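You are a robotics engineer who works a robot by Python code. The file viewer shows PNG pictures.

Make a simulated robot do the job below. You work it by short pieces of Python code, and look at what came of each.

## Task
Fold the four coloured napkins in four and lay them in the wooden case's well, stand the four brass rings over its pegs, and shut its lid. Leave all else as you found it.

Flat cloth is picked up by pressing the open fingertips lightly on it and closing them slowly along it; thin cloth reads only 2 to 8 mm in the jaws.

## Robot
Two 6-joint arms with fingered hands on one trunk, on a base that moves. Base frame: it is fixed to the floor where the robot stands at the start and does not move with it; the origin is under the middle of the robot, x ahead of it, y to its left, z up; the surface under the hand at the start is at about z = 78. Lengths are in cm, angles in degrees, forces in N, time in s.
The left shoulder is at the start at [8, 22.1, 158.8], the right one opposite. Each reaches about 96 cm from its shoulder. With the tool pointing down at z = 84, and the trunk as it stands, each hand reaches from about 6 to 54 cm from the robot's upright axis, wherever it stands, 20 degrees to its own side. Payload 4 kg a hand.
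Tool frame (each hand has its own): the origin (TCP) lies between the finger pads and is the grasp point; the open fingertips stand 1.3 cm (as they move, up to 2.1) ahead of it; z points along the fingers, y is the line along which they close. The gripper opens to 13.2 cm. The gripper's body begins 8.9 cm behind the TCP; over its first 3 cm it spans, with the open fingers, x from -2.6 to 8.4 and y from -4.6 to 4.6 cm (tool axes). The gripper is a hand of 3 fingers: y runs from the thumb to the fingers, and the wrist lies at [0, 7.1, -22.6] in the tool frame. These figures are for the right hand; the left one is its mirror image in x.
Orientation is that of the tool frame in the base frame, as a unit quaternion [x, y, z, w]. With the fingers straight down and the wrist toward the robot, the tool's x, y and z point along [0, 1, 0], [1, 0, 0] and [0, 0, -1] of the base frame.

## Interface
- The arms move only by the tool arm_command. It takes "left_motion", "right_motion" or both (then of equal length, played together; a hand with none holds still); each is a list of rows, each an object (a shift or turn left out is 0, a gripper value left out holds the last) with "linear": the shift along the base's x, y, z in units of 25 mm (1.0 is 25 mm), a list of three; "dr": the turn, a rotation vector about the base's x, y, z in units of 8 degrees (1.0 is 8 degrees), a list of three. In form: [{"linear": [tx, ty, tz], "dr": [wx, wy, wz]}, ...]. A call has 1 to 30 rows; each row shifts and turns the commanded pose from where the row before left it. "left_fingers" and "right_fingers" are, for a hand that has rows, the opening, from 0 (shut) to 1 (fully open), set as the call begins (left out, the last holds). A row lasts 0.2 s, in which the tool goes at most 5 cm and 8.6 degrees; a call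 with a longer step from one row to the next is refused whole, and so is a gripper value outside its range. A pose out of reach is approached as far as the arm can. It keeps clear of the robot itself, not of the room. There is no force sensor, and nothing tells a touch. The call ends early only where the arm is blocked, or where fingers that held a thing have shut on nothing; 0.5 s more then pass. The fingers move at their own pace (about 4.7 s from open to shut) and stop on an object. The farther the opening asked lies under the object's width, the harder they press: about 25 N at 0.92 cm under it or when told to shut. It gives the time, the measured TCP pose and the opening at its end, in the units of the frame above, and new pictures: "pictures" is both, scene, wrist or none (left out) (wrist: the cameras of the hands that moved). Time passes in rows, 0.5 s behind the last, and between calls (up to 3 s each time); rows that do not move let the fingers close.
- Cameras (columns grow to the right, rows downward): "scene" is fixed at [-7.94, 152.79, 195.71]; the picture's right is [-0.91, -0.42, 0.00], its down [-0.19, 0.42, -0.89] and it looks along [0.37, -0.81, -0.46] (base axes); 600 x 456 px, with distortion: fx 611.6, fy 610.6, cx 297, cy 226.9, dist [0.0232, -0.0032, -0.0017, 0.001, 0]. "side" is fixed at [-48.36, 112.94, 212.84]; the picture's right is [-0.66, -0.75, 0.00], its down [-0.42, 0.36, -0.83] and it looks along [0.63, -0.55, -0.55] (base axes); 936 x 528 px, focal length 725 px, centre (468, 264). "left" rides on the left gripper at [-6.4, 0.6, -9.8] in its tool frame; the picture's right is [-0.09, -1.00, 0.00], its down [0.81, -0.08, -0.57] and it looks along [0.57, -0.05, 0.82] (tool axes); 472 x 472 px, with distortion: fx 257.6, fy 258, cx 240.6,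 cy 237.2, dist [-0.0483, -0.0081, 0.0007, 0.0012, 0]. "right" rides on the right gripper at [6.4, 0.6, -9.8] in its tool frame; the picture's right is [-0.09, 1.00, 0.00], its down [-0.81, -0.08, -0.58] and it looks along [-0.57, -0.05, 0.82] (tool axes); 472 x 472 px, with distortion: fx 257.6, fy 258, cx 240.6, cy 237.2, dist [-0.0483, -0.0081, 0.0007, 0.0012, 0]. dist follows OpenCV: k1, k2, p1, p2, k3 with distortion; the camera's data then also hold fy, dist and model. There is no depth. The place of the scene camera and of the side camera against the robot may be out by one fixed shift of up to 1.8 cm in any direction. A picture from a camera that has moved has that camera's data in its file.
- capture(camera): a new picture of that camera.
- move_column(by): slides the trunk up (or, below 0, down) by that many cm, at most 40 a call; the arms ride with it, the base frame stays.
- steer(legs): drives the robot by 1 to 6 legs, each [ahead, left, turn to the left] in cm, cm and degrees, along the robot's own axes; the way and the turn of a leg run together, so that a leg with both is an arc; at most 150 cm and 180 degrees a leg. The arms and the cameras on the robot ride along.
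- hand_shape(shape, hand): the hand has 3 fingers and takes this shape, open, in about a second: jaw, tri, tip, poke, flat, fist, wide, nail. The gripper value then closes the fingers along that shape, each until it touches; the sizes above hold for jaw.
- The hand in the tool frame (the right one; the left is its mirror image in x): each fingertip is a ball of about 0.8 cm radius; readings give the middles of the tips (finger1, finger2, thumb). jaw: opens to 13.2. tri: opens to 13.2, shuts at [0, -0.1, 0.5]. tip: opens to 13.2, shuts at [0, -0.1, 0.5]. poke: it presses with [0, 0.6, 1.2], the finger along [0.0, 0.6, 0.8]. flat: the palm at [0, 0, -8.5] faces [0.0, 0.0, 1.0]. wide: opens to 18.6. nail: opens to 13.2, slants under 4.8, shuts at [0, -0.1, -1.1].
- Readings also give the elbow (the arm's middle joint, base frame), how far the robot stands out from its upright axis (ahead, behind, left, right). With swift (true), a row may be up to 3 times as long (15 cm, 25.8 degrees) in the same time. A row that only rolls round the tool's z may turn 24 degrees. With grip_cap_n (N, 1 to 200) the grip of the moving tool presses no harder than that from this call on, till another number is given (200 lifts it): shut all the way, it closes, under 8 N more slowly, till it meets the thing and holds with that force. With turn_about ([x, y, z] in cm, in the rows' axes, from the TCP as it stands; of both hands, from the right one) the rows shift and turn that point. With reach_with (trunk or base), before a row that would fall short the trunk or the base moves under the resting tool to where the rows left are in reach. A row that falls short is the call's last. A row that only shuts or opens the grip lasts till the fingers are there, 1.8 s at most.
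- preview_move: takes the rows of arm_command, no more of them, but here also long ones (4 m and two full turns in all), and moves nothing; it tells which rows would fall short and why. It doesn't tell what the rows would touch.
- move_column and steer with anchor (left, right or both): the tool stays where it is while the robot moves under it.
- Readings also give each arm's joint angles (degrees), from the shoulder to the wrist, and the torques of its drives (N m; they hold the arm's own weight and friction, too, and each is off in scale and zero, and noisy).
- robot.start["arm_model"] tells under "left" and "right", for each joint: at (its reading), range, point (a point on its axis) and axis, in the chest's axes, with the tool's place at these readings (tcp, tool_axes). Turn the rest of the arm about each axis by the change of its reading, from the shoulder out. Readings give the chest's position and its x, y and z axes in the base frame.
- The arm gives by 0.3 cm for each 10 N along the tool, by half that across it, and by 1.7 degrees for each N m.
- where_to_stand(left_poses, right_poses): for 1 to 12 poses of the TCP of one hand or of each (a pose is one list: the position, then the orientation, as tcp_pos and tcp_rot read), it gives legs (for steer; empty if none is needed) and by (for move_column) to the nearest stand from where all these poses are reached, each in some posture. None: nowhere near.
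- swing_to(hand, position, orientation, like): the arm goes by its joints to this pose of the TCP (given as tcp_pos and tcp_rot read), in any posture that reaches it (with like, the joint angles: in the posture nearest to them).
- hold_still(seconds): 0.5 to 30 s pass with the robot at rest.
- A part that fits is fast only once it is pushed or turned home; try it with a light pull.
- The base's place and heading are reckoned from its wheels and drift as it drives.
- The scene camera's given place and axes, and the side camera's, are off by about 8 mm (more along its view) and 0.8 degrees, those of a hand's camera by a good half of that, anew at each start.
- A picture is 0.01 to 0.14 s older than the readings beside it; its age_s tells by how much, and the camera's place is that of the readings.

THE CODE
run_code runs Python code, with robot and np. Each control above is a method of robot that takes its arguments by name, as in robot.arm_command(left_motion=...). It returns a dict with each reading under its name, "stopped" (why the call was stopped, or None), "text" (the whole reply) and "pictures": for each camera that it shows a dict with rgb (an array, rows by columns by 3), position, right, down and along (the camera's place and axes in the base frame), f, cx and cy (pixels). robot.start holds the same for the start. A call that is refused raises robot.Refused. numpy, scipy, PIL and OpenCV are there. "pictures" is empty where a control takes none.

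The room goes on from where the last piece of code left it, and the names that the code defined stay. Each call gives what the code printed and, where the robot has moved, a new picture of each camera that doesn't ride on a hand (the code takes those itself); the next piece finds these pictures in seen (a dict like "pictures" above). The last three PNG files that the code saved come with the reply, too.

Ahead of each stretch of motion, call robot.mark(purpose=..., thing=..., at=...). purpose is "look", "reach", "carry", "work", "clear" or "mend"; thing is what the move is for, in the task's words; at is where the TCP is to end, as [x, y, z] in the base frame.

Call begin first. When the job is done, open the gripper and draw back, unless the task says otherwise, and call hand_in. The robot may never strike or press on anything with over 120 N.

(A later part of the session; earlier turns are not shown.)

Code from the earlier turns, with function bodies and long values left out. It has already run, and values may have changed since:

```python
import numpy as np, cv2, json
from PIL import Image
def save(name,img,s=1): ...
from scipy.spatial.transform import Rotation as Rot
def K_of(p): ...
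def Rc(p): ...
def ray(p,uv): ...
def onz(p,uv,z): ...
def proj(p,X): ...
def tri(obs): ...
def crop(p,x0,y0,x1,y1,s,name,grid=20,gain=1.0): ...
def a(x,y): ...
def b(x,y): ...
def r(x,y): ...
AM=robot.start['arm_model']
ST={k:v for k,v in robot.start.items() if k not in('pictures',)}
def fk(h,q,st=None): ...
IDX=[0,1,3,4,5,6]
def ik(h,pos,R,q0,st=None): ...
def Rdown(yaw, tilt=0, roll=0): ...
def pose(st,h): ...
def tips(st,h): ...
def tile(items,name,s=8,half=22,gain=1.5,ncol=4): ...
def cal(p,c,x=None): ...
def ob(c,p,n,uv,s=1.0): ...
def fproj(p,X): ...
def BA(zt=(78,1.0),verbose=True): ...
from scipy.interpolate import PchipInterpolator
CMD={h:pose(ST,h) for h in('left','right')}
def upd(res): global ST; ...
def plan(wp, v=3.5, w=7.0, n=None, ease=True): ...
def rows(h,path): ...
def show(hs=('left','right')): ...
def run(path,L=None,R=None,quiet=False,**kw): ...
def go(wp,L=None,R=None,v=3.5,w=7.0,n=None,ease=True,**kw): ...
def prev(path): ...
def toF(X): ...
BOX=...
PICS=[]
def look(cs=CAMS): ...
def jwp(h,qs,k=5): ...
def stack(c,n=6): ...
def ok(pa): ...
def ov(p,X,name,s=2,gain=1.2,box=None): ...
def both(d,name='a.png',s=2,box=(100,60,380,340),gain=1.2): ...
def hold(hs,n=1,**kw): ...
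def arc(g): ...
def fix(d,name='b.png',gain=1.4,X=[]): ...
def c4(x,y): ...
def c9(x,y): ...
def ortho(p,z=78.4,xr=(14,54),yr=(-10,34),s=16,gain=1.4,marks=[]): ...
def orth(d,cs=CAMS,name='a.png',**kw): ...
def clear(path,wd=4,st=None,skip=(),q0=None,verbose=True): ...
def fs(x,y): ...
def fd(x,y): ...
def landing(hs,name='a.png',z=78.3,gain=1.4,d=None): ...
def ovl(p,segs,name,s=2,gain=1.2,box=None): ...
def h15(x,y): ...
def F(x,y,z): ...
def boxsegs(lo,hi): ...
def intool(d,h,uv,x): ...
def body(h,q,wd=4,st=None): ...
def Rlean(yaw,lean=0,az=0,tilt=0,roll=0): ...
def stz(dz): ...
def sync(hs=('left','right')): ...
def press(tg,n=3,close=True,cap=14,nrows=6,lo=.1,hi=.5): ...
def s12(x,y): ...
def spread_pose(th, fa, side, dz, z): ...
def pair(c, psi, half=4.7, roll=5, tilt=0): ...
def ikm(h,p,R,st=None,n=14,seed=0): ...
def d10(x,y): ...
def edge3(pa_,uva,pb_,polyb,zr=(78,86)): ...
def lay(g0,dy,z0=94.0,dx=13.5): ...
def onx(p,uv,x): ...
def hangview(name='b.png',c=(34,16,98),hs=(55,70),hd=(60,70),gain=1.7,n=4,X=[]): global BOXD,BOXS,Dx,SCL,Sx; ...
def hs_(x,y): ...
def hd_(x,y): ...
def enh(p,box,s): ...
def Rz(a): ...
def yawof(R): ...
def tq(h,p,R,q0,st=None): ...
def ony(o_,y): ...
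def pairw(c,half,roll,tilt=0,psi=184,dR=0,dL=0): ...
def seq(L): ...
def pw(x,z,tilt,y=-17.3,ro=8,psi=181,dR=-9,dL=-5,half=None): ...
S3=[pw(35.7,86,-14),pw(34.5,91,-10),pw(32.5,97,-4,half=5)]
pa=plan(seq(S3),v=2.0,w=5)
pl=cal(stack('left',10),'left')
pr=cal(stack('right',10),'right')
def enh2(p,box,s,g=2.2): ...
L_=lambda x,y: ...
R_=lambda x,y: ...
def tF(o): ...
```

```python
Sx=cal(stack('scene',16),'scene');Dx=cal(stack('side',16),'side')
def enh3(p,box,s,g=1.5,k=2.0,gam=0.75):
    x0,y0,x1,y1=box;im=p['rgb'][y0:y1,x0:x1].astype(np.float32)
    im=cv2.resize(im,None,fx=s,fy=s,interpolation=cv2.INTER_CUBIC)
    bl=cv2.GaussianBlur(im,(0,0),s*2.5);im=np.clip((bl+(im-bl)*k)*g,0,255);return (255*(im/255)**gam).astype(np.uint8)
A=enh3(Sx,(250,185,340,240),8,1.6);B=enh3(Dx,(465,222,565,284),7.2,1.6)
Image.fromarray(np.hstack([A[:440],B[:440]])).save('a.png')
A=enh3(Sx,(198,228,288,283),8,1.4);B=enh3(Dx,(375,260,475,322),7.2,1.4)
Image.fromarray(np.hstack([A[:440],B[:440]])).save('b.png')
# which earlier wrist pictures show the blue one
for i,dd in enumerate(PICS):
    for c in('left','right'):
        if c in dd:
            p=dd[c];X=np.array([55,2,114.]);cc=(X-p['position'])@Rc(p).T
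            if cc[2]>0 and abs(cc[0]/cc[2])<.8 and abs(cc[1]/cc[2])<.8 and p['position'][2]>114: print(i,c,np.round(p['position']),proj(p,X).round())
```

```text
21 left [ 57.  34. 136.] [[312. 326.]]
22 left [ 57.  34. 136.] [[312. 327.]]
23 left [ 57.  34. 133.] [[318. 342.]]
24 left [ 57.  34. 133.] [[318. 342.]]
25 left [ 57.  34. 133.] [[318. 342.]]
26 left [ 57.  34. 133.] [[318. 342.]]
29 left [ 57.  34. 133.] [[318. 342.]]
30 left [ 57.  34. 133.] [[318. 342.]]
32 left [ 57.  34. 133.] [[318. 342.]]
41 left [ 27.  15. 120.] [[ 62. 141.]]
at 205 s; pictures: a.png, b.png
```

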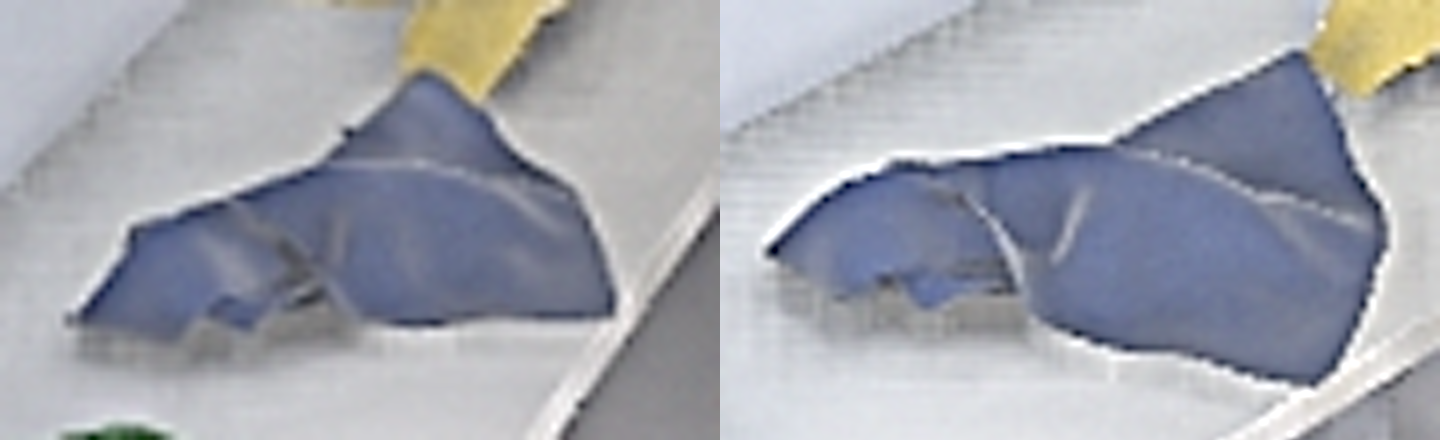

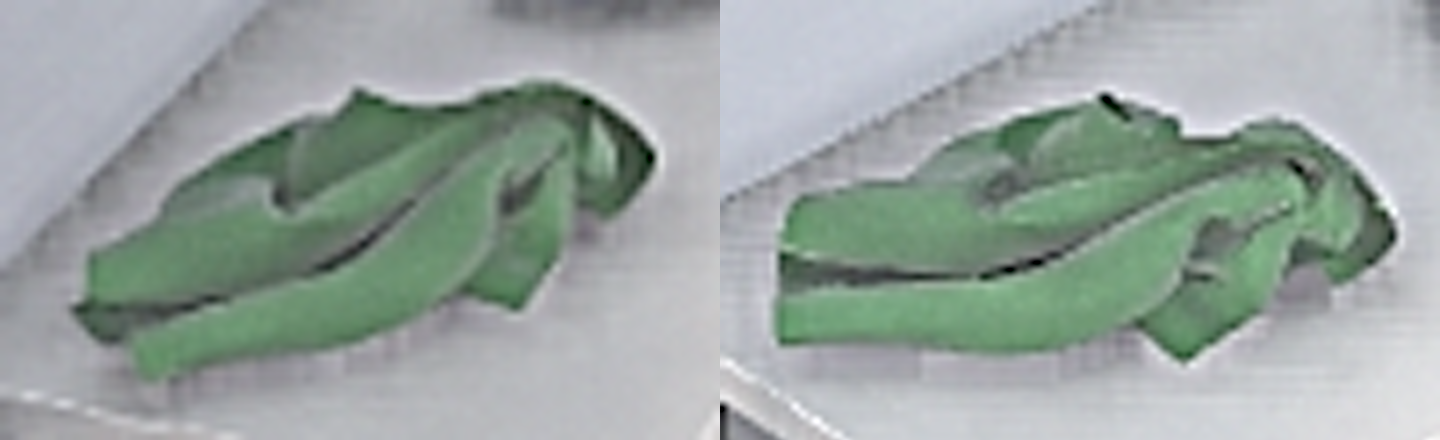

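```python
sb=lambda x,y:(Sx,(250+x/8-.5,185+y/8-.5));db=lambda x,y:(Dx,(465+(x-720)/7.2-.5,222+y/7.2-.5))
print('corner',tri([sb(617,317),db(1322,388)]),onz(*sb(617,317),112.3),onz(*db(1322,388),112.3))
print('left edge',onz(*sb(400,325),112.3),onz(*db(1170,352),112.3),onz(*db(1100,345),112.3),'front edge',onz(*sb(595,225),112.3),onz(*db(1385,250),112.3))
print('peak',tri([sb(425,70),db(1298,50)]))
for dz in (0,5,10,15,20):
    st=stz(dz)
    print(dz,[tq('left',(52,0.2,113.4),Rdown(-30,t),[-20,20,0,90,0,-100,0],st) for t in (0,10,20)])
print(robot.start['text'][:1500])
```

```text
corner (array([ 49.4 ,   1.26, 112.96]), [0.0, 0.0]) [ 49.87   0.06 112.3 ] [ 50.05   0.53 112.3 ]
left edge [ 57.01   4.   112.3 ] [ 54.99   2.95 112.3 ] [ 56.87   4.5  112.3 ] front edge [ 53.56  -6.84 112.3 ] [ 54.68  -7.55 112.3 ]
peak (array([ 62.74, -11.14, 115.49]), [0.08, 0.08])
0 [([-27.0, 67.0, 0.0, 2.0, -2.0, -115.0, -4.0], np.float64(10.31)), ([-26.0, 16.0, 0.0, 90.0, -2.0, -115.0, -5.0], np.float64(14.98)), ([-26.0, 10.0, 0.0, 101.0, -1.0, -115.0, -5.0], np.float64(11.11))]
5 [([-27.0, 65.0, 0.0, 2.0, -2.0, -115.0, -4.0], np.float64(7.99)), ([-26.0, 19.0, 0.0, 80.0, -2.0, -115.0, -5.0], np.float64(11.58)), ([-26.0, 12.0, 0.0, 95.0, -1.0, -115.0, -5.0], np.float64(7.95))]
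10 [([-27.0, 61.0, 0.0, 2.0, -2.0, -110.0, -3.0], np.float64(6.23)), ([-26.0, 23.0, 0.0, 70.0, -2.0, -115.0, -5.0], np.float64(7.94)), ([-26.0, 13.0, 0.0, 88.0, -1.0, -115.0, -5.0], np.float64(4.64))]
15 [([-27.0, 45.0, 0.0, 27.0, -2.0, -115.0, -4.0], np.float64(4.16)), ([-26.0, 24.0, 0.0, 65.0, -2.0, -115.0, -4.0], np.float64(4.09)), ([-26.0, 15.0, 0.0, 81.0, -1.0, -115.0, -4.0], np.float64(1.16))]
20 [([-27.0, 35.0, 0.0, 39.0, -2.0, -115.0, -4.0], np.float64(0.8)), ([-26.0, 24.0, 0.0, 61.0, -2.0, -115.0, -4.0], np.float64(0.11)), ([-26.0, 16.0, 0.0, 73.0, -1.0, -109.0, -4.0], np.float64(0.0))]
time: 0.0
left_tcp_pos: [53.25, 68.72, 119.72]
left_tcp_rot: [0.685, 0.685, 0.248, -0.004]
left_gripper_width: 13.18
left_shape: jaw
left_fingertips: [[-1.21, 7.4, 0.45], [1.16, 7.45, 0.51], [-0.06, -7.51, 0.37]]
left_joint angles: [40.9, 37.3, 0.0, 77.4, -30.4, -115.2, -46.9]
left_joint torques: [0.74, 20.1, 0.57, 7.99, -0.51, 0.16, 0.27]
left_elbow: [27.4, 38.9, 131.2]
right_tcp_pos: [36.97, -21.98, 94.51]
right_tcp_rot: [0.685, 0.685, 0.175, 0.175]
right_gripper_width: 13.18
right_shape: jaw
right_fingertips: [[1.2, 7.42, 0.49], [-1.18, 7.38, 0.55], [0.02, -7.51, 0.33]]
right_joint angles: [0.0, -21.0, 0.0, 109.6, 0.0, -99.9, 0.0]
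right_joint torques: [0.88, 1.57, -0.58, 8.49, 0.12, -0.04, -0.01]
right_elbow: [-1.9, -22.1, 122.4]
trunk travel left (down, up): [-84.0, 0.0]
robot x, y, heading: [-0.27, 0.23, 0.4]
stands out: [62.0, 29.0, 71.0, 29.0]
chest position: [0.28, 0.17, 158.74]
chest axes: [[1.0, 0.0, -0.0018], [0.0, 1.0, -0.0011], [0.0018, 0.0011, 1.0]]
at 205 s; pictures: none, as the robot has not moved
```

```python
st=stz(2.5)
def minlean(h,p,yaw,st,mode='roll',q0=None):
    best=None
    for a in np.arange(0,61,2.5):
        for sg in (1,-1):
            R=Rdown(yaw,0,sg*a) if mode=='roll' else Rdown(yaw,sg*a,0)
            az=np.degrees(np.arctan2(p[1]-(22 if h=='left' else -22),p[0]-8))
            d6=(yaw-az+180)%360-180
            q,e=ik(h,np.array(p,float),R,[az if h=='left' else -az,10,0,95,0,-105,d6 if h=='left' else -d6],st)
            if e<.03 and q[5]>-113.5: return sg*a,q.round(0).tolist()
    return None
for yaw in (-180,-150,-120,-90,-60,-30,0,30,60,90,120,140):
    print(yaw,'roll',minlean('left',(52,0.2,113.4),yaw,st),'tilt',minlean('left',(52,0.2,113.4),yaw,st,'tilt'))
```

```text
-180 roll (np.float64(0.0), [-30.0, 11.0, 0.0, 107.0, -19.0, -83.0, -154.0]) tilt (np.float64(0.0), [-30.0, 11.0, 0.0, 107.0, -19.0, -83.0, -154.0])
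-150 roll (np.float64(0.0), [-34.0, 15.0, 0.0, 102.0, -35.0, -96.0, -127.0]) tilt (np.float64(0.0), [-34.0, 15.0, 0.0, 102.0, -35.0, -96.0, -127.0])
-120 roll (np.float64(0.0), [-34.0, 20.0, 0.0, 95.0, -43.0, -112.0, -104.0]) tilt (np.float64(0.0), [-34.0, 20.0, 0.0, 95.0, -43.0, -112.0, -104.0])
-90 roll (np.float64(30.0), [-41.0, 11.0, 0.0, 103.0, -53.0, -113.0, -60.0]) tilt (np.float64(47.5), [-13.0, 14.0, 0.0, 101.0, 8.0, -112.0, -74.0])
-60 roll None tilt (np.float64(47.5), [-17.0, 6.0, 0.0, 111.0, 6.0, -111.0, -41.0])
-30 roll None tilt (np.float64(45.0), [-25.0, 4.0, 0.0, 114.0, 1.0, -113.0, -5.0])
0 roll None tilt (np.float64(45.0), [-33.0, 6.0, 0.0, 112.0, -3.0, -113.0, 32.0])
30 roll (np.float64(-42.5), [-7.0, 9.0, 0.0, 101.0, 60.0, -112.0, 44.0]) tilt (np.float64(47.5), [-39.0, 11.0, 0.0, 104.0, -7.0, -112.0, 66.0])
60 roll (np.float64(-5.0), [-18.0, 19.0, 0.0, 97.0, 44.0, -113.0, 95.0]) tilt (np.float64(42.5), [-38.0, 20.0, 0.0, 93.0, -3.0, -113.0, 97.0])
90 roll (np.float64(0.0), [-18.0, 17.0, 0.0, 100.0, 38.0, -100.0, 121.0]) tilt (np.float64(0.0), [-18.0, 17.0, 0.0, 100.0, 38.0, -100.0, 121.0])
120 roll (np.float64(0.0), [-21.0, 12.0, 0.0, 106.0, 24.0, -86.0, 146.0]) tilt (np.float64(0.0), [-21.0, 12.0, 0.0, 106.0, 24.0, -86.0, 146.0])
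140 roll (np.float64(0.0), [-24.0, 11.0, 0.0, 108.0, 11.0, -80.0, 166.0]) tilt (np.float64(0.0), [-24.0, 11.0, 0.0, 108.0, 11.0, -80.0, 166.0])
at 205 s; pictures: none, as the robot has not moved
```

```python
def margin(q,h='left'):
    rg=np.array(AM[h]['range'])[IDX];x=np.array(q)[IDX];return float(np.minimum(x-rg[:,0],rg[:,1]-x).min())
for dz in (0,2.5):
    st=stz(dz);print('dz',dz)
    for p in [(34,15,118),(36,20,118),(38,18,117)]:
      for yaw in (90,115,140,160):
        best=[]
        for le in (0,15,30,45,60):
            for az in (range(-180,180,30) if le else [0]):
                q,e=ik('left',np.array(p,float),Rlean(yaw,le,az),[0,-10,0,125,20,-95,yaw],st)
                if e<.03 and margin(q)>2 and not(q[0]>18 and q[1]<-26): best.append((le,az,q.round(0).tolist()))
            if best: break
        print(p,yaw,best[:3])
```

```text
dz 0
(34, 15, 118) 90 [(45, 60, [-41.0, -14.0, 0.0, 145.0, -13.0, -113.0, 117.0])]
(34, 15, 118) 115 [(15, -90, [13.0, -13.0, 0.0, 143.0, 57.0, -108.0, 135.0])]
(34, 15, 118) 140 [(15, -150, [1.0, -7.0, 0.0, 143.0, 34.0, -111.0, 163.0]), (15, -120, [7.0, -11.0, 0.0, 145.0, 40.0, -104.0, 160.0]), (15, 120, [-18.0, -7.0, 0.0, 145.0, 6.0, -112.0, 159.0])]
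(34, 15, 118) 160 [(45, -90, [29.0, -21.0, 0.0, 138.0, 64.0, -90.0, 166.0]), (45, 90, [-47.0, -7.0, 0.0, 134.0, -48.0, -108.0, 169.0])]
(36, 20, 118) 90 [(45, -30, [40.0, -26.0, 0.0, 140.0, 79.0, -111.0, 69.0])]
(36, 20, 118) 115 [(15, -60, [23.0, -12.0, 0.0, 142.0, 60.0, -109.0, 124.0])]
(36, 20, 118) 140 [(15, -120, [17.0, -7.0, 0.0, 140.0, 46.0, -110.0, 154.0]), (15, -90, [20.0, -12.0, 0.0, 143.0, 49.0, -103.0, 148.0])]
(36, 20, 118) 160 [(15, -120, [13.0, -8.0, 0.0, 143.0, 31.0, -105.0, 169.0]), (15, 120, [-11.0, -7.0, 0.0, 145.0, -3.0, -108.0, 165.0])]
(38, 18, 117) 90 [(30, -30, [22.0, -19.0, 0.0, 141.0, 65.0, -108.0, 88.0])]
(38, 18, 117) 115 [(0, 0, [5.0, -6.0, 0.0, 140.0, 41.0, -112.0, 133.0])]
(38, 18, 117) 140 [(0, 0, [2.0, -10.0, 0.0, 143.0, 26.0, -100.0, 151.0])]
(38, 18, 117) 160 [(15, -90, [10.0, -13.0, 0.0, 143.0, 31.0, -93.0, 167.0]), (15, 90, [-17.0, -10.0, 0.0, 143.0, -10.0, -97.0, 168.0]), (15, 120, [-14.0, -5.0, 0.0, 140.0, -5.0, -106.0, 168.0])]
dz 2.5
(34, 15, 118) 90 [(15, -30, [8.0, -19.0, 0.0, 144.0, 53.0, -110.0, 103.0])]
(34, 15, 118) 115 [(0, 0, [-1.0, -14.0, 0.0, 144.0, 37.0, -106.0, 134.0])]
(34, 15, 118) 140 [(15, -180, [-5.0, -7.0, 0.0, 139.0, 25.0, -110.0, 161.0]), (15, -150, [1.0, -10.0, 0.0, 140.0, 33.0, -107.0, 160.0]), (15, -120, [7.0, -14.0, 0.0, 142.0, 39.0, -100.0, 156.0])]
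(34, 15, 118) 160 [(30, -90, [18.0, -23.0, 0.0, 142.0, 47.0, -86.0, 164.0])]
(36, 20, 118) 90 [(30, -30, [29.0, -21.0, 0.0, 140.0, 67.0, -112.0, 82.0]), (30, 60, [-13.0, -15.0, 0.0, 145.0, 12.0, -113.0, 105.0])]
(36, 20, 118) 115 [(0, 0, [10.0, -10.0, 0.0, 141.0, 42.0, -112.0, 128.0])]
(36, 20, 118) 140 [(0, 0, [7.0, -15.0, 0.0, 144.0, 28.0, -99.0, 146.0])]
(36, 20, 118) 160 [(15, -180, [1.0, -6.0, 0.0, 139.0, 14.0, -109.0, 168.0]), (15, -150, [8.0, -8.0, 0.0, 139.0, 23.0, -106.0, 168.0]), (15, -120, [13.0, -11.0, 0.0, 141.0, 30.0, -100.0, 166.0])]
(38, 18, 117) 90 [(15, -30, [13.0, -12.0, 0.0, 137.0, 55.0, -113.0, 100.0]), (15, 0, [7.0, -14.0, 0.0, 140.0, 45.0, -111.0, 100.0]), (15, 30, [1.0, -12.0, 0.0, 141.0, 36.0, -112.0, 104.0])]
(38, 18, 117) 115 [(0, 0, [5.0, -8.0, 0.0, 137.0, 40.0, -108.0, 129.0])]
(38, 18, 117) 140 [(0, 0, [2.0, -13.0, 0.0, 141.0, 25.0, -96.0, 149.0])]
(38, 18, 117) 160 [(0, 0, [-4.0, -15.0, 0.0, 142.0, 11.0, -89.0, 167.0])]
at 205 s; pictures: none, as the robot has not moved
```

```python
st=stz(2.5)
print(tq('right',(43.7,9.6,80.3),Rlean(94,26,66),[-43,14,0,52,-21,-70,-39],st),tq('right',(43.4,19.4,89.8),Rlean(94,24,58),[-54,22,0,58,-23,-88,-33],st))
for p in [(22.5,5,107),(21.3,18,89),(21.5,9.5,80.5)]:
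    for yaw in (49,70,94):
        for le,az in [(0,0),(15,20),(30,20),(25,-40)]:
            print(p,yaw,le,az,tq('left',p,Rlean(yaw,le,az),[-30,-20,0,120,30,-80,100],st))
for p,t in [((50.5,0.5,110.5),45),((46,1.5,111),45),((43,2,117),45),((43,2,117),55)]:
    print(p,t,tq('left',p,Rdown(-12,t),[-25,4,0,114,0,-110,10],st))
```

```text
([-43.0, 19.0, 0.0, 40.0, -23.0, -63.0, -35.0], np.float64(0.0)) ([-54.0, 24.0, 0.0, 50.0, -23.0, -83.0, -31.0], np.float64(0.0))
(22.5, 5, 107) 49 0 0 ([-31.0, -23.0, 0.0, 131.0, 42.0, -110.0, 94.0], np.float64(0.0))
(22.5, 5, 107) 49 15 20 ([-45.0, -28.0, 0.0, 136.0, 27.0, -97.0, 97.0], np.float64(0.0))
(22.5, 5, 107) 49 30 20 ([-63.0, -32.0, 0.0, 136.0, 8.0, -87.0, 108.0], np.float64(0.0))
(22.5, 5, 107) 49 25 -40 ([-24.0, -40.0, 0.0, 136.0, 45.0, -87.0, 65.0], np.float64(0.0))
(22.5, 5, 107) 70 0 0 ([-31.0, -28.0, 0.0, 134.0, 39.0, -95.0, 109.0], np.float64(0.0))
(22.5, 5, 107) 70 15 20 ([-47.0, -33.0, 0.0, 137.0, 23.0, -81.0, 114.0], np.float64(0.0))
(22.5, 5, 107) 70 30 20 ([-68.0, -36.0, 0.0, 137.0, -0.0, -71.0, 130.0], np.float64(0.0))
(22.5, 5, 107) 70 25 -40 ([-23.0, -44.0, 0.0, 136.0, 50.0, -72.0, 77.0], np.float64(0.0))
(22.5, 5, 107) 94 0 0 ([-35.0, -32.0, 0.0, 136.0, 31.0, -78.0, 129.0], np.float64(0.0))
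(22.5, 5, 107) 94 15 20 ([-54.0, -37.0, 0.0, 138.0, 9.0, -64.0, 141.0], np.float64(0.0))
(22.5, 5, 107) 94 30 20 ([-76.0, -38.0, 0.0, 135.0, -20.0, -61.0, 164.0], np.float64(0.0))
(22.5, 5, 107) 94 25 -40 ([-29.0, -49.0, 0.0, 135.0, 52.0, -49.0, 94.0], np.float64(0.0))
(21.3, 18, 89) 49 0 0 ([4.0, -28.0, 0.0, 103.0, 28.0, -105.0, 45.0], np.float64(0.0))
(21.3, 18, 89) 49 15 20 ([-3.0, -36.0, 0.0, 109.0, 25.0, -86.0, 45.0], np.float64(0.0))
(21.3, 18, 89) 49 30 20 ([-22.0, -43.0, 0.0, 109.0, 20.0, -60.0, 57.0], np.float64(0.0))
(21.3, 18, 89) 49 25 -40 ([35.0, -33.0, 0.0, 102.0, 29.0, -105.0, 3.0], np.float64(0.0))
(21.3, 18, 89) 70 0 0 ([10.0, -30.0, 0.0, 105.0, 34.0, -96.0, 57.0], np.float64(0.0))
(21.3, 18, 89) 70 15 20 ([4.0, -39.0, 0.0, 109.0, 33.0, -76.0, 52.0], np.float64(0.0))
(21.3, 18, 89) 70 30 20 ([-16.0, -45.0, 0.0, 108.0, 31.0, -48.0, 60.0], np.float64(0.0))
(21.3, 18, 89) 70 25 -40 ([45.0, -34.0, 0.0, 100.0, 37.0, -106.0, 14.0], np.float64(0.0))
(21.3, 18, 89) 94 0 0 ([14.0, -34.0, 0.0, 106.0, 40.0, -82.0, 71.0], np.float64(0.0))
(21.3, 18, 89) 94 15 20 ([9.0, -42.0, 0.0, 109.0, 42.0, -63.0, 62.0], np.float64(0.0))
(21.3, 18, 89) 94 30 20 ([-21.0, -47.0, 0.0, 106.0, 43.0, -28.0, 72.0], np.float64(0.0))
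(21.3, 18, 89) 94 25 -40 ([56.0, -35.0, 0.0, 99.0, 44.0, -105.0, 26.0], np.float64(0.0))
(21.5, 9.5, 80.5) 49 0 0 ([-21.0, -20.0, 0.0, 82.0, 38.0, -81.0, 58.0], np.float64(0.0))
(21.5, 9.5, 80.5) 49 15 20 ([-36.0, -26.0, 0.0, 88.0, 32.0, -62.0, 67.0], np.float64(0.0))
(21.5, 9.5, 80.5) 49 30 20 ([-58.0, -28.0, 0.0, 87.0, 14.0, -43.0, 94.0], np.float64(0.0))
(21.5, 9.5, 80.5) 49 25 -40 ([-5.0, -29.0, 0.0, 83.0, 48.0, -72.0, 22.0], np.float64(0.0))
(21.5, 9.5, 80.5) 70 0 0 ([-20.0, -23.0, 0.0, 84.0, 44.0, -69.0, 71.0], np.float64(0.0))
(21.5, 9.5, 80.5) 70 15 20 ([-37.0, -29.0, 0.0, 88.0, 37.0, -46.0, 80.0], np.float64(0.0))
(21.5, 9.5, 80.5) 70 30 20 ([-64.0, -30.0, 0.0, 86.0, 4.0, -27.0, 123.0], np.float64(0.0))
(21.5, 9.5, 80.5) 70 25 -40 ([1.0, -30.0, 0.0, 81.0, 60.0, -68.0, 27.0], np.float64(0.0))
(21.5, 9.5, 80.5) 94 0 0 ([-22.0, -27.0, 0.0, 86.0, 48.0, -51.0, 88.0], np.float64(0.0))
(21.5, 9.5, 80.5) 94 15 20 ([-44.0, -31.0, 0.0, 88.0, 35.0, -25.0, 105.0], np.float64(0.0))
(21.5, 9.5, 80.5) 94 30 20 ([-65.0, -31.0, 0.0, 85.0, -28.0, -16.0, 172.0], np.float64(1.62))
(21.5, 9.5, 80.5) 94 25 -40 ([4.0, -32.0, 0.0, 79.0, 74.0, -61.0, 35.0], np.float64(0.0))
(50.5, 0.5, 110.5) 45 ([-31.0, 1.0, 0.0, 113.0, -2.0, -109.0, 18.0], np.float64(0.0))
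(46, 1.5, 111) 45 ([-33.0, -5.0, 0.0, 120.0, -2.0, -110.0, 21.0], np.float64(0.0))
(43, 2, 117) 45 ([-36.0, -9.0, 0.0, 131.0, -2.0, -115.0, 23.0], np.float64(1.88))
(43, 2, 117) 55 ([-39.0, -12.0, 0.0, 133.0, -7.0, -108.0, 24.0], np.float64(0.0))
at 205 s; pictures: none, as the robot has not moved
```

```python
def jplan(Q,v=4.0,w=7.8,n=None,st=None):
    # Q: {hand:[q1,q2,...]} joint waypoints after the present one; returns cartesian rows
    hs=list(Q);D={}
    for h in hs:
        qs=np.array([(st or ST)[h+'_joint angles']]+[list(x) for x in Q[h]],float)
        qs[0]=ik(h,*CMD[h],qs[0],st)[0]
        s=np.r_[0,np.cumsum(np.abs(np.diff(qs,axis=0)).max(1)+1e-3)]
        u=np.linspace(0,s[-1],200);qq=PchipInterpolator(s,qs)(u)
        P=[fk(h,q,st)[:2] for q in qq]
        dd=[max(np.linalg.norm(P[i+1][0]-P[i][0])/v,np.degrees(Rot.from_matrix(P[i+1][1]@P[i][1].T).magnitude())/w,1e-6) for i in range(199)]
        D[h]=(qq,np.r_[0,np.cumsum(dd)])
    N=n or int(np.ceil(max(D[h][1][-1] for h in hs)+1.8))
    stp=np.ones(N)
    if N>=8: stp[0]=stp[-1]=.35;stp[1]=stp[-2]=.75
    fr=np.cumsum(stp)/stp.sum();out={}
    for h in hs:
        qq,s=D[h];out[h]=[fk(h,np.array([np.interp(f*s[-1],s,qq[:,j]) for j in range(7)]),st)[:2] for f in fr]
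    return out
def Q(h,p,R,q0,st=None):
    q,e=ik(h,np.array(p,float),R,q0,st)
    if e>.05 or margin(q,h)<1: print('IK!',h,p,round(e,2),q.round(0))
    return q
st=stz(2.5);sv=dict(CMD)
for h in CMD: CMD[h]=(CMD[h][0]+[0,0,2.5],CMD[h][1])
RS=Rdown(-12,50)
QL=[Q('left',(33,-2,103),Rlean(-160,5,0),[-50,-15,0,120,-30,-70,-110],st),Q('left',(37,3,110),Rlean(-85,32,-10),[-45,-15,0,130,-30,-95,-40],st),Q('left',(45,1.8,114.3),RS,[-33,-5,0,125,0,-110,20],st)]
QR=[Q('right',(30,-20,101),Rlean(110,5,0),[0,-30,0,125,-20,-70,-100],st),Q('right',(27,-6,101),Rlean(-40,68,50),[0,-30,0,110,50,-90,20],st)]
print([q.round(0) for q in QL+QR])
pa=jplan({'left':QL,'right':QR},st=st)
print(clear(pa,5.5,st=st));print([x[0].round(0).tolist() for x in pa['right'][::3]])
CMD.update(sv)
```

```text
IK! left (37, 3, 110) 1.42 [ -52.  -13.    0.  123.  -45. -115.  -41.]
[array([ -58.,  -11.,    0.,  113.,  -43.,  -89., -106.]), array([ -52.,  -13.,    0.,  123.,  -45., -115.,  -41.]), array([ -35.,   -8.,    0.,  127.,   -4., -109.,   22.]), array([-27., -28.,   0., 124., -42., -95., -86.]), array([  21.,  -35.,    0.,  103.,   65., -104.,  -14.])]
left 32 rows ikerr 0.0 qend [ -35.   -8.    0.  127.   -4. -109.   22.] maxdq 6.0 {'shelf': (3.6, 'f1', 29)}
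right 32 rows ikerr 0.0 qend [  21.  -35.    0.  103.   65. -104.  -14.] maxdq 11.0 {'wallN': (2.9, 'th', 19)}
between arms (0.4, 'wrist', 'wrist', 7)
0.4
[[33.0, -20.0, 99.0], [30.0, -20.0, 99.0], [29.0, -20.0, 100.0], [30.0, -20.0, 101.0], [30.0, -19.0, 99.0], [28.0, -17.0, 97.0], [25.0, -15.0, 95.0], [23.0, -12.0, 94.0], [23.0, -9.0, 95.0], [24.0, -6.0, 97.0], [27.0, -6.0, 101.0]]
at 205 s; pictures: none, as the robot has not moved
```

```python
def LR(Lp,Rp,**kw): return plan({'left':Lp,'right':Rp},**kw)
for h in CMD: CMD[h]=(CMD[h][0]+[0,0,2.5],CMD[h][1])
Lp=[((34,0,103),Rlean(-165,4,0)),((36,6,107),Rlean(-122,16,-10)),((38,6,109.5),Rlean(-80,38,-10)),((41.5,4,112.5),Rlean(-45,48,-12)),((45,1.8,114.3),RS)]
Rp=[((32,-22,101),Rlean(140,0,0)),((32,-22,102),Rlean(95,12,0)),((32,-19,102),Rlean(52,26,10)),((32,-14,102),Rlean(10,40,30)),((32,-7,102),Rlean(-28,55,50))]
pa=LR(Lp,Rp,v=4,w=8)
c_=clear(pa,5.5,st=st)
CMD.update(sv)
```

```text
left 33 rows ikerr 0.0 qend [ -35.   -8.    0.  127.   -4. -109.   22.] maxdq 8.0 {'shelf': (3.7, 'f1', 32)}
right 33 rows ikerr 0.0 qend [   8.  -29.    0.  112.   54. -100.    1.] maxdq 11.0 {}
between arms (5.4, 'flange', 'flange', 0)
at 205 s; pictures: none, as the robot has not moved
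```

```python
robot.mark(purpose='reach',thing='blue napkin',at=[45,1.8,114.3])
res=robot.move_column(by=2.5);upd(res);sync();show()
pa=LR(Lp,Rp,v=4.5,w=8.3,n=30)
print(len(pa['left']))
if clear(pa,5.5)>1.5 and ok(pa):
    run(pa,L=5.5,R=2.9)
    d=look();pl=cal(stack('left',6),'left')
    ov(pl,[(49.4,1.26,112.96),F(49.4,8,112.1),F(49.4,-8,112.1)],'a.png',2,1.4)
```

```text
left pos [ 33.59 -10.03  99.43] err [0. 0. 0.] rot err [0. 0. 0.] w 2.59 q [-58.9, -7.6, 0.0, 104.3, -33.6, -66.6, -117.3] tq [0.94, 7.1, 0.43, 9.18, -0.5, 0.35, 0.18]
right pos [ 33.7  -20.13  99.4 ] err [0. 0. 0.] rot err [0. 0. 0.] w 2.41 q [0.0, -33.0, 0.0, 122.8, 1.1, -45.8, -169.9] tq [0.94, -0.34, -0.68, 9.38, 0.03, 0.48, 0.09]
t 206.5 stopped None chest [0.11, -0.08, 158.75]
30
left 30 rows ikerr 0.0 qend [ -35.   -8.    0.  127.   -4. -109.   22.] maxdq 8.0 {'shelf': (3.7, 'f1', 29)}
right 30 rows ikerr 0.0 qend [   8.  -29.    0.  112.   54. -100.    1.] maxdq 12.0 {}
between arms (5.4, 'wrist', 'wrist', 4)
left pos [ 45.04   1.78 114.3 ] err [ 0.04 -0.02  0.  ] rot err [-0.12 -0.13  0.31] w 5.47 q [-35.9, -8.3, 0.0, 127.0, -4.3, -109.4, 22.4] tq [0.39, 5.69, 0.72, 8.14, -0.27, 0.37, 0.19]
right pos [ 31.97  -6.97 102.03] err [-0.03  0.03  0.03] rot err [0.1  0.24 0.28] w 2.95 q [9.1, -29.6, 0.0, 112.4, 54.1, -101.0, 0.5] tq [0.56, -0.77, -0.34, 8.06, 1.01, -0.12, -0.21]
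t 213.2 stopped None chest [0.12, -0.03, 158.75]
pic set 54
at 213 s; pictures: scene, side, a.png
```

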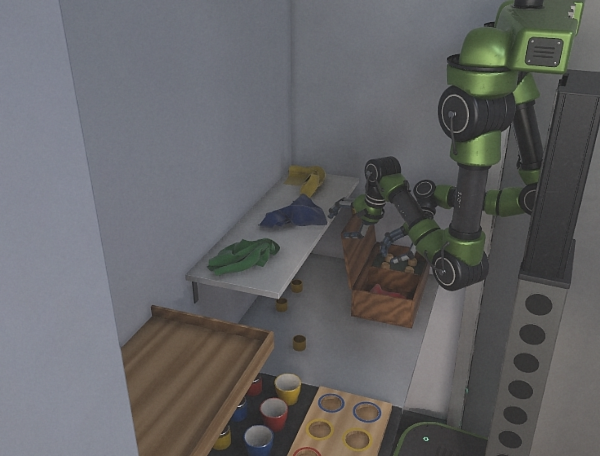

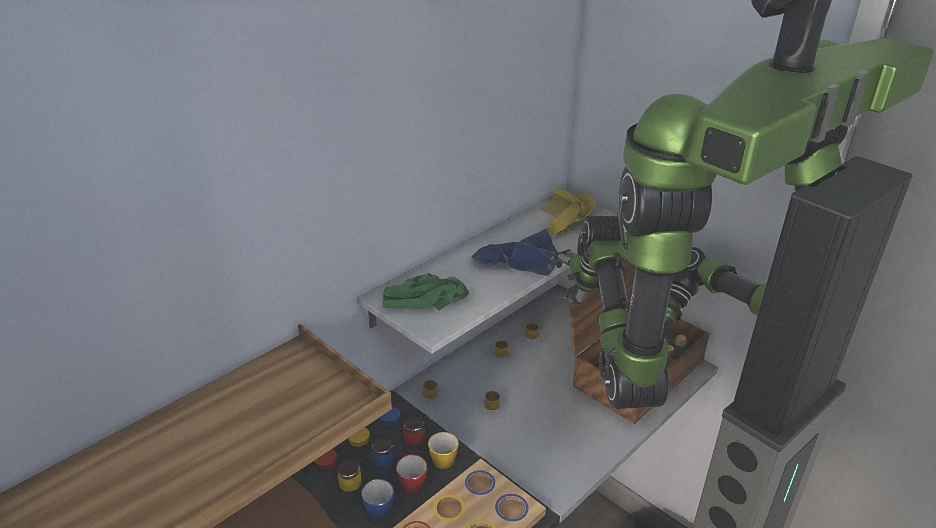

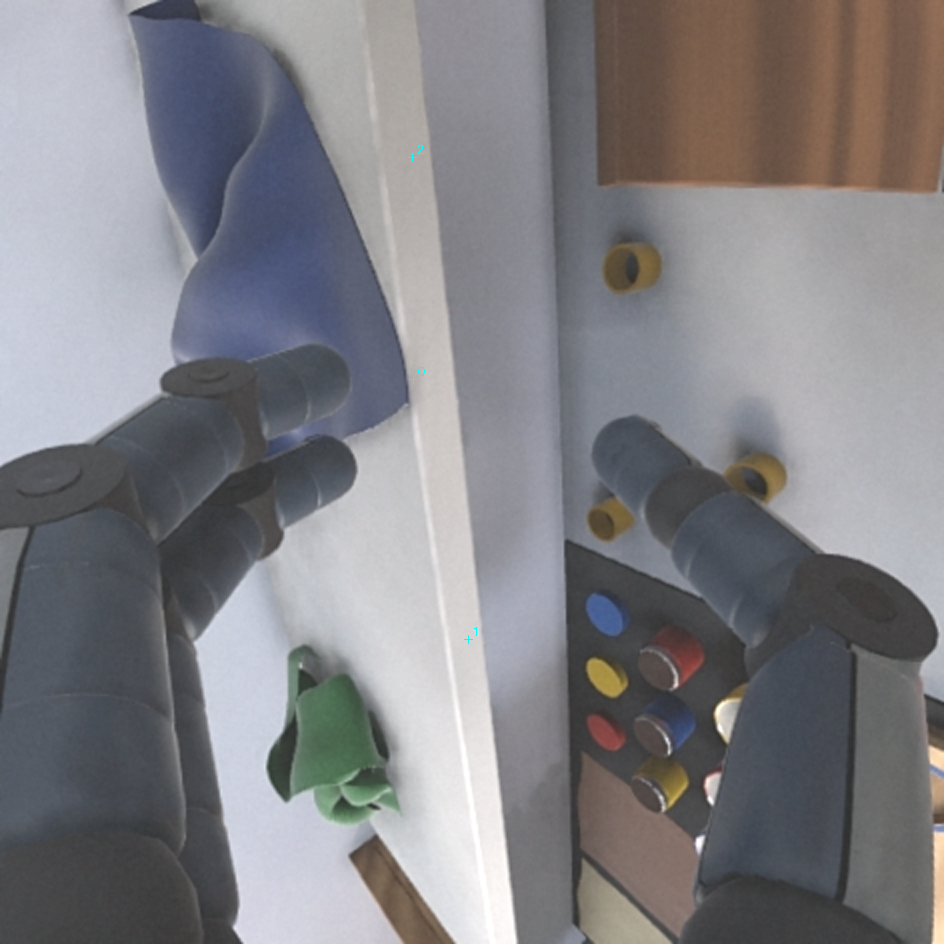

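```python
X,e=tri([sb(617,317),db(1322,388),(pl,(409/2-.25,404/2-.25))]);print(X,e,toF(X))
for z in (112.1,112.5,113):
    print(z,'top edge',[toF(onz(pl,np.array(u)/2,z)).round(1) for u in [(368,20),(397,290),(420,500),(462,750),(487,930)]])
for z in (110,110.5,111):
    print(z,'low edge',[toF(onz(pl,np.array(u)/2,z)).round(1) for u in [(416,20),(447,290),(468,500),(495,750),(513,930)]])
crop(pl,120,120,260,260,6,'a.png',gain=1.4)
ov(Sx,[F(49.4,y,112.1) for y in (-20,-10,0,10,20,30,36.5)]+[F(49.4,y,110) for y in (10,20,30,36.5)],'b.png',5,1.3,(240,170,380,320))
```

```text
[ 49.09   1.81 113.35] [0.11, 0.13, 0.04] [ 49.1   -1.62 113.35]
112.1 top edge [array([ 50.8, -11.6, 112.1]), array([ 51. ,  -4.6, 112.1]), array([ 51.4,   2.7, 112.1]), array([ 50.9,  15.5, 112.1]), array([ 51.1,  32.2, 112.1])]
112.5 top edge [array([ 50.1, -11.3, 112.5]), array([ 50.4,  -4.6, 112.5]), array([ 50.7,   2.4, 112.5]), array([ 50.3,  14.6, 112.5]), array([ 50.4,  30.5, 112.5])]
113 top edge [array([ 49.3, -10.9, 113. ]), array([ 49.5,  -4.7, 113. ]), array([ 49.9,   1.9, 113. ]), array([ 49.4,  13.4, 113. ]), array([ 49.6,  28.3, 113. ])]
110 low edge [array([ 51.5, -12.1, 110. ]), array([ 51.3,  -4.4, 110. ]), array([ 51.3,   3.5, 110. ]), array([ 51.2,  17.6, 110. ]), array([ 51.3,  35.7, 110. ])]
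110.5 low edge [array([ 50.8, -11.8, 110.5]), array([ 50.6,  -4.4, 110.5]), array([ 50.6,   3.1, 110.5]), array([ 50.5,  16.6, 110.5]), array([ 50.6,  33.8, 110.5])]
111 low edge [array([ 50.1, -11.5, 111. ]), array([ 49.9,  -4.5, 111. ]), array([ 49.9,   2.7, 111. ]), array([ 49.8,  15.5, 111. ]), array([ 49.9,  31.9, 111. ])]
at 213 s; pictures: a.png, b.png
```

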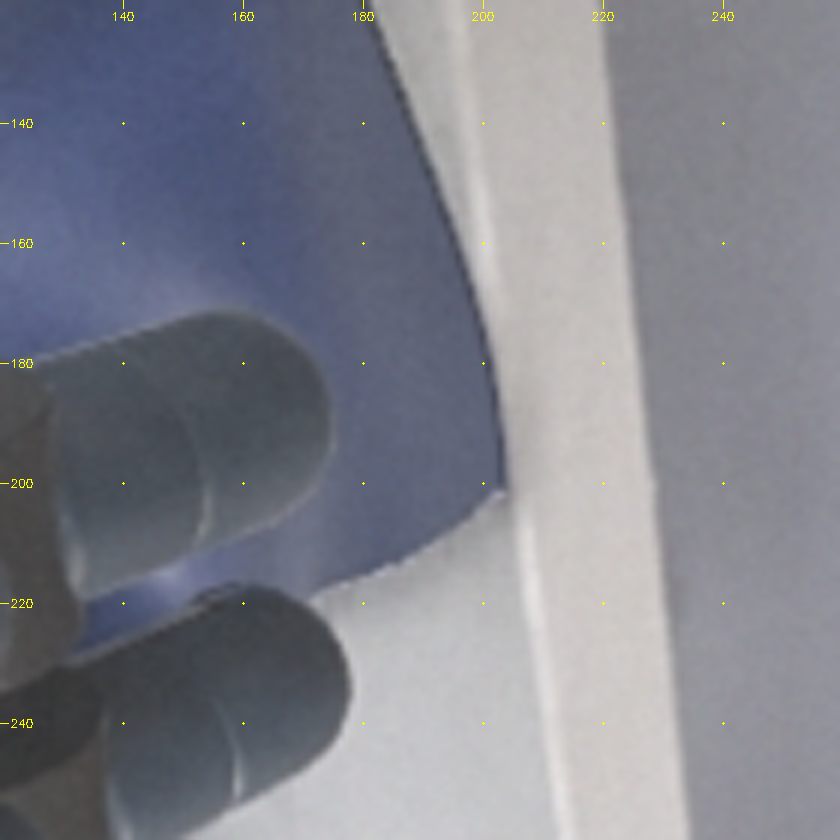

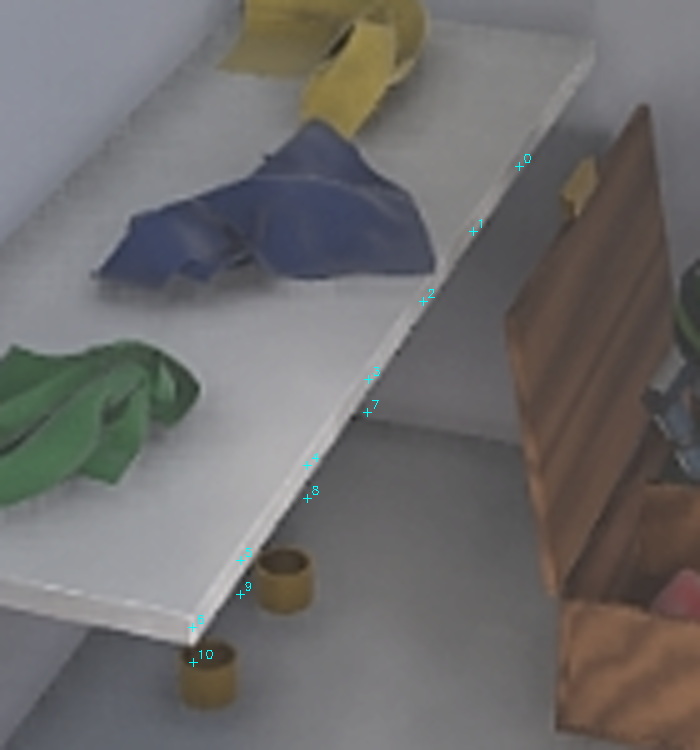

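```python
BOX['shelf']=([49.2,-60,111.1],[80,37.6,113.2])
for u in [(203.5,201),(190,211),(172,219),(202.5,180),(196,155),(182,120)]: print(u,onz(pl,u,113.35).round(2))
print(tips(ST,'left'),ST['left_fingertips'])
im=ortho(pl,z=113.35,xr=(44,62),yr=(-10,10),s=40,gain=1.4);im2=ortho(Dx,z=113.35,xr=(44,62),yr=(-10,10),s=40,gain=1.4)
Image.fromarray(np.hstack([im,im2])).save('a.png')
```

```text
(203.5, 201) [ 49.21   1.83 113.35]
(190, 211) [ 51.03   2.92 113.35]
(172, 219) [ 54.09   4.36 113.35]
(202.5, 180) [ 49.09   0.58 113.35]
(196, 155) [ 49.51  -0.74 113.35]
(182, 120) [ 50.64  -2.53 113.35]
[[ 47.32   0.09 116.65]
 [ 47.87   2.42 116.68]
 [ 43.02   2.1  111.28]] [[-1.2, 3.45, 0.47], [1.2, 3.52, 0.5], [-0.09, -3.63, 0.37]]
at 213 s; pictures: a.png
```

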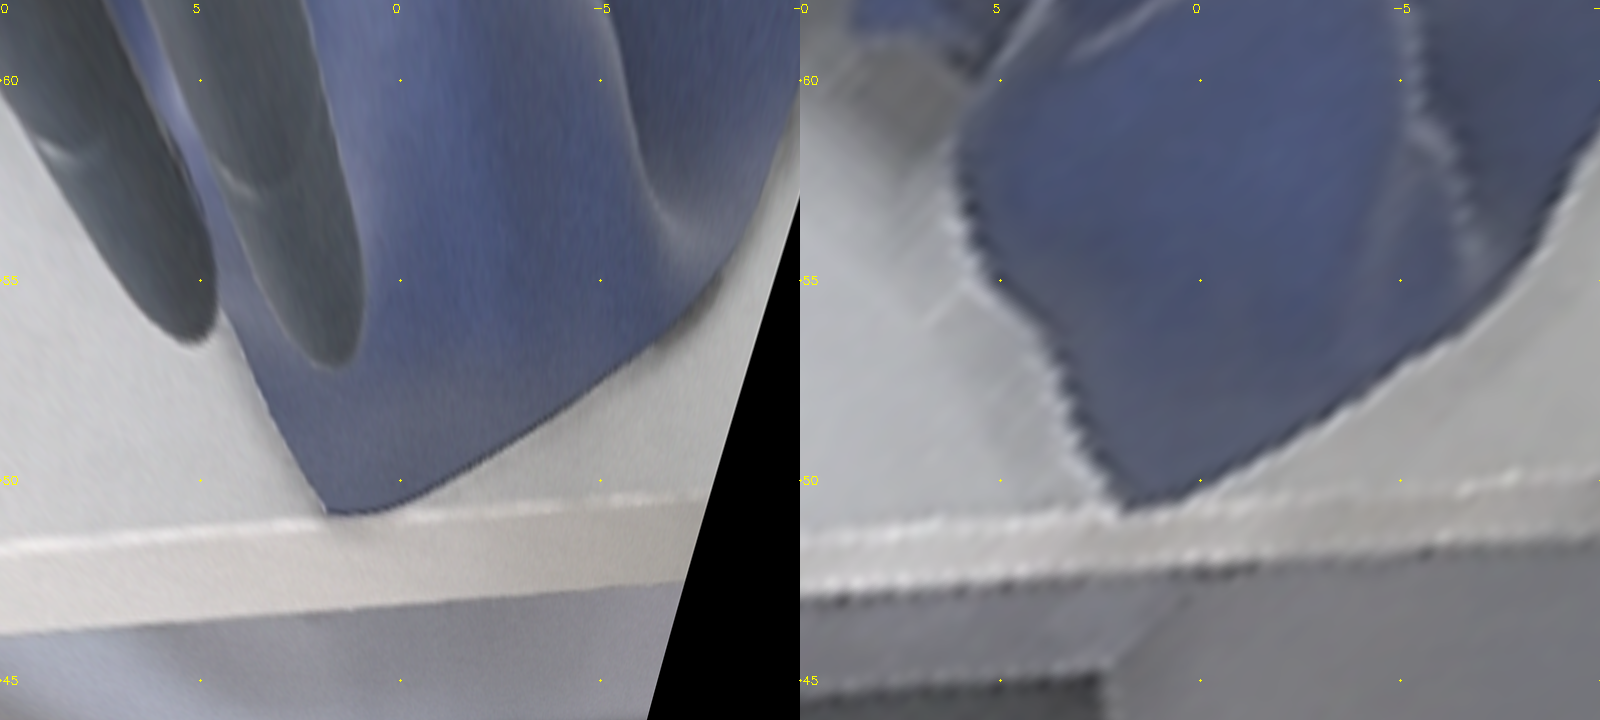

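```python
T,R=pose(ST,'left');tp=tips(ST,'left');fo=tp[:2].mean(0)-T;print(fo)
dg=np.array([np.cos(np.radians(-17)),np.sin(np.radians(-17)),0]);fp=np.array([49.1,1.85,0])+dg*4.0
Tp=fp-fo;Tp[2]=114.05-fo[2]
pa=plan({'left':[(Tp+[-1.5,.3,2.0],RS),(Tp+[0,0,.8],RS)]},v=2)
print(clear(pa,5.5))
if ok(pa):
    robot.mark(purpose='reach',thing='blue napkin',at=[float(x) for x in Tp])
    run(pa)
    go({'left':[(Tp+[0,0,-.2],RS)]},n=3)
    print(tips(ST,'left').round(2),ST['left_fingertips'])
    d=look(['left']);ov(d['left'],[],'a.png',2,1.4)
```

```text
[ 2.55 -0.52  2.36]
left 4 rows ikerr 0.0 qend [ -31.   -2.    0.  117.   -3. -106.   18.] maxdq 3.0 {'shelf': (0.6, 'th', 2)}
between arms (10.1, 'cam', 'cam', 0)
0.5829492550265218
left pos [ 50.4    1.14 112.53] err [ 0.03 -0.07  0.04] rot err [-0.08 -0.1   0.24] w 5.47 q [-31.6, -2.0, 0.0, 117.6, -3.5, -105.9, 18.6] tq [0.57, 7.29, 0.84, 8.48, -0.25, 0.33, 0.22]
t 214.9 stopped None chest [0.15, -0.04, 158.75]
left pos [ 50.34   1.13 111.58] err [-0.03 -0.08  0.09] rot err [ 0.   -0.03  0.27] w 5.47 q [-31.6, -2.6, 0.0, 116.5, -3.5, -104.3, 18.8] tq [0.91, 7.4, 0.56, 8.17, -0.21, 0.45, 0.15]
t 216.0 stopped None chest [0.14, -0.04, 158.75]
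[[ 52.62  -0.57 113.92]
 [ 53.17   1.77 113.96]
 [ 48.32   1.46 108.56]] [[-1.2, 3.45, 0.47], [1.2, 3.52, 0.5], [-0.09, -3.63, 0.37]]
pic set 55
at 216 s; pictures: scene, side, a.png
```

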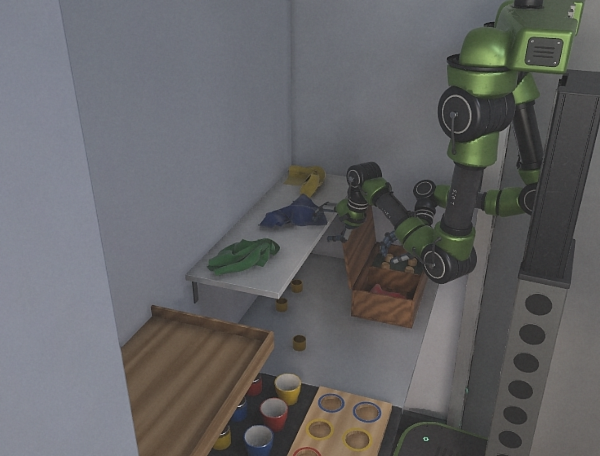

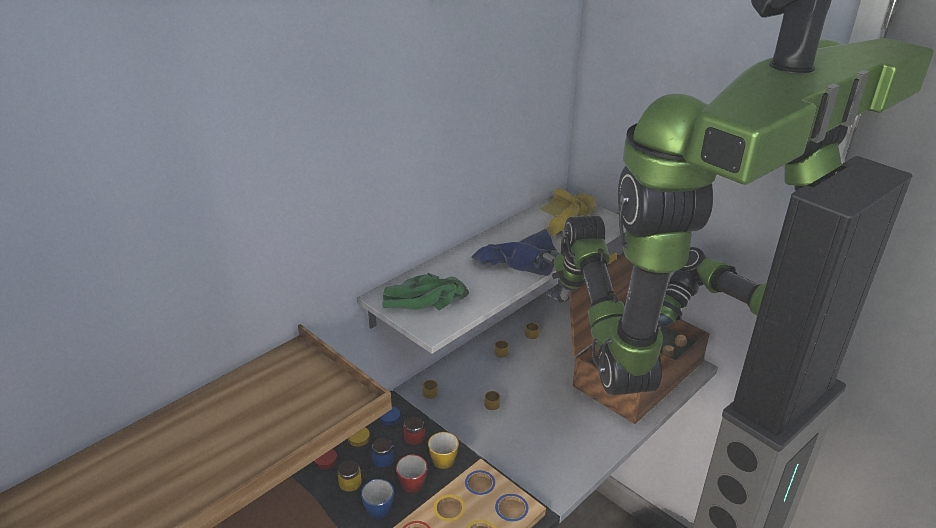

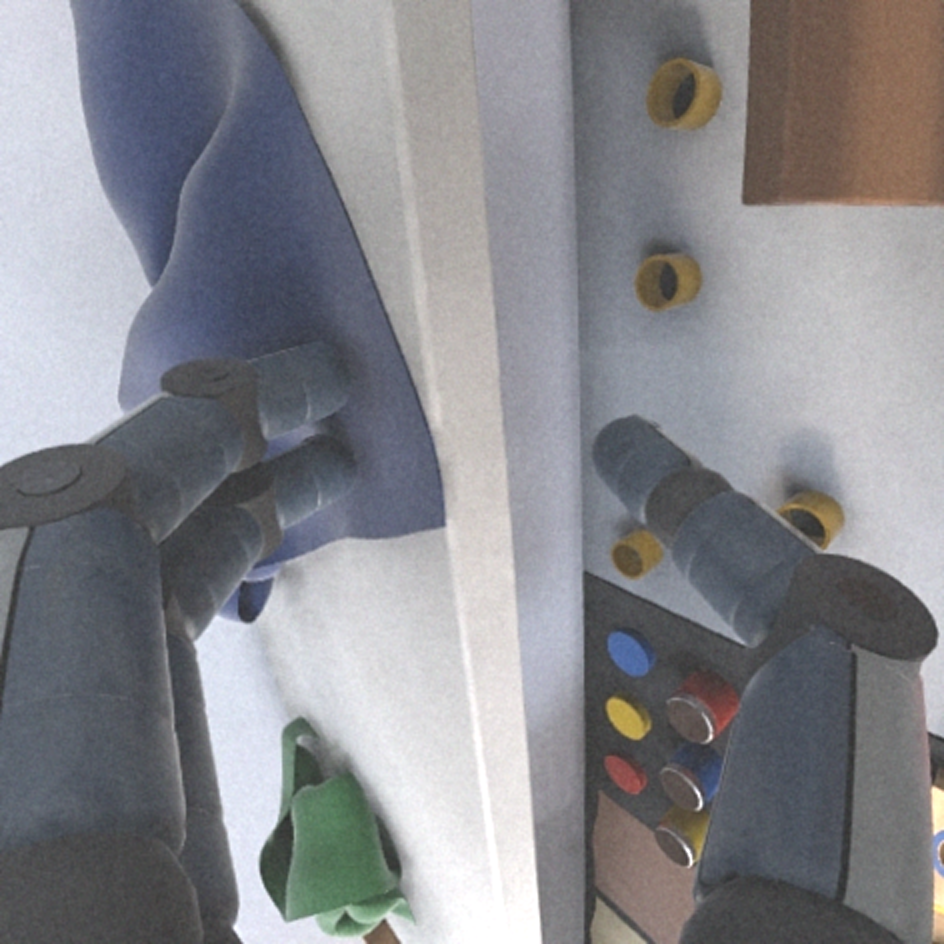

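```python
robot.mark(purpose='work',thing='blue napkin',at=[46.8,2.2,111.3])
go({'left':[(CMD['left'][0]+[0,0,-.22],RS)]},n=1)
gv=pose(ST,'left')[0][2]-CMD['left'][0][2];print(gv,ST['left_fingertips'])
if 0.13<gv<0.45:
    go({'left':[(CMD['left'][0]-dg*3.75,RS)]},n=5)
    print(tips(ST,'left').round(2),ST['left_fingertips'])
    d=look(['left']);ov(d['left'],[],'a.png',2,1.4)
```

```text
left pos [ 50.32   1.1  111.38] err [-0.05 -0.11  0.11] rot err [-0.05 -0.21  0.34] w 5.58 q [-31.7, -2.7, 0.0, 116.2, -3.5, -103.8, 18.9] tq [0.93, 6.87, 0.54, 7.7, -0.03, 0.16, 0.17]
t 216.7 stopped None chest [0.09, -0.02, 158.75]
0.1147812345550534 [[-1.2, 3.59, 0.46], [1.19, 3.63, 0.6], [-0.09, -3.63, 0.37]]
at 217 s; pictures: scene, side
```

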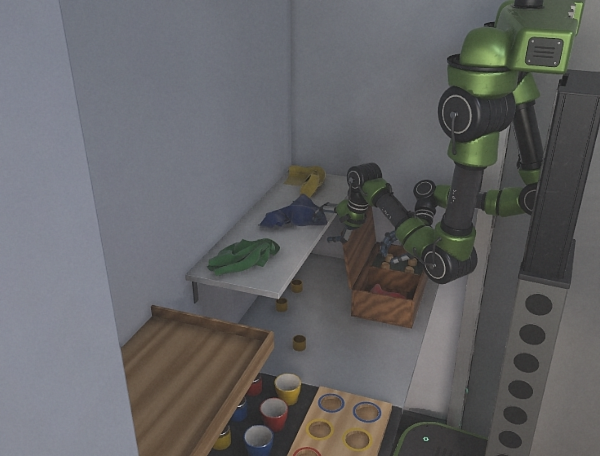

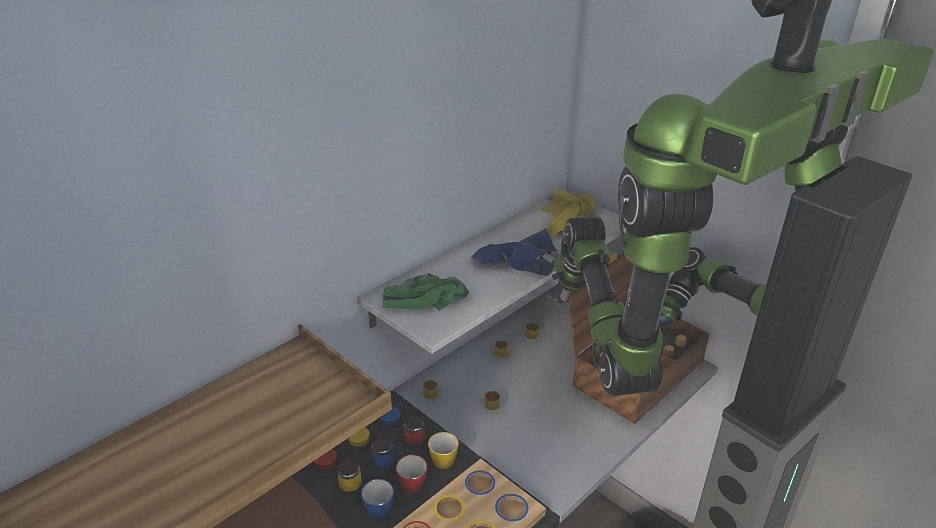

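```python
go({'left':[(CMD['left'][0]-dg*3.8+[0,0,-.05],RS)]},n=5)
print(tips(ST,'left').round(2),ST['left_fingertips'])
d=look(['left']);ov(d['left'],[],'a.png',2,1.4)
```

```text
left pos [ 46.7    2.29 111.38] err [-0.04 -0.03  0.16] rot err [-0.05 -0.14  0.16] w 5.47 q [-33.3, -8.3, 0.0, 121.8, -3.8, -103.9, 20.4] tq [0.1, 4.17, 0.29, 7.58, -0.17, 0.01, 0.29]
t 218.2 stopped None chest [0.09, -0.03, 158.75]
[[ 49.06   0.53 113.71]
 [ 49.67   2.88 113.78]
 [ 44.68   2.62 108.36]] [[-1.24, 3.5, 0.56], [1.19, 3.63, 0.6], [-0.09, -3.63, 0.37]]
pic set 56
at 218 s; pictures: scene, side, a.png
```

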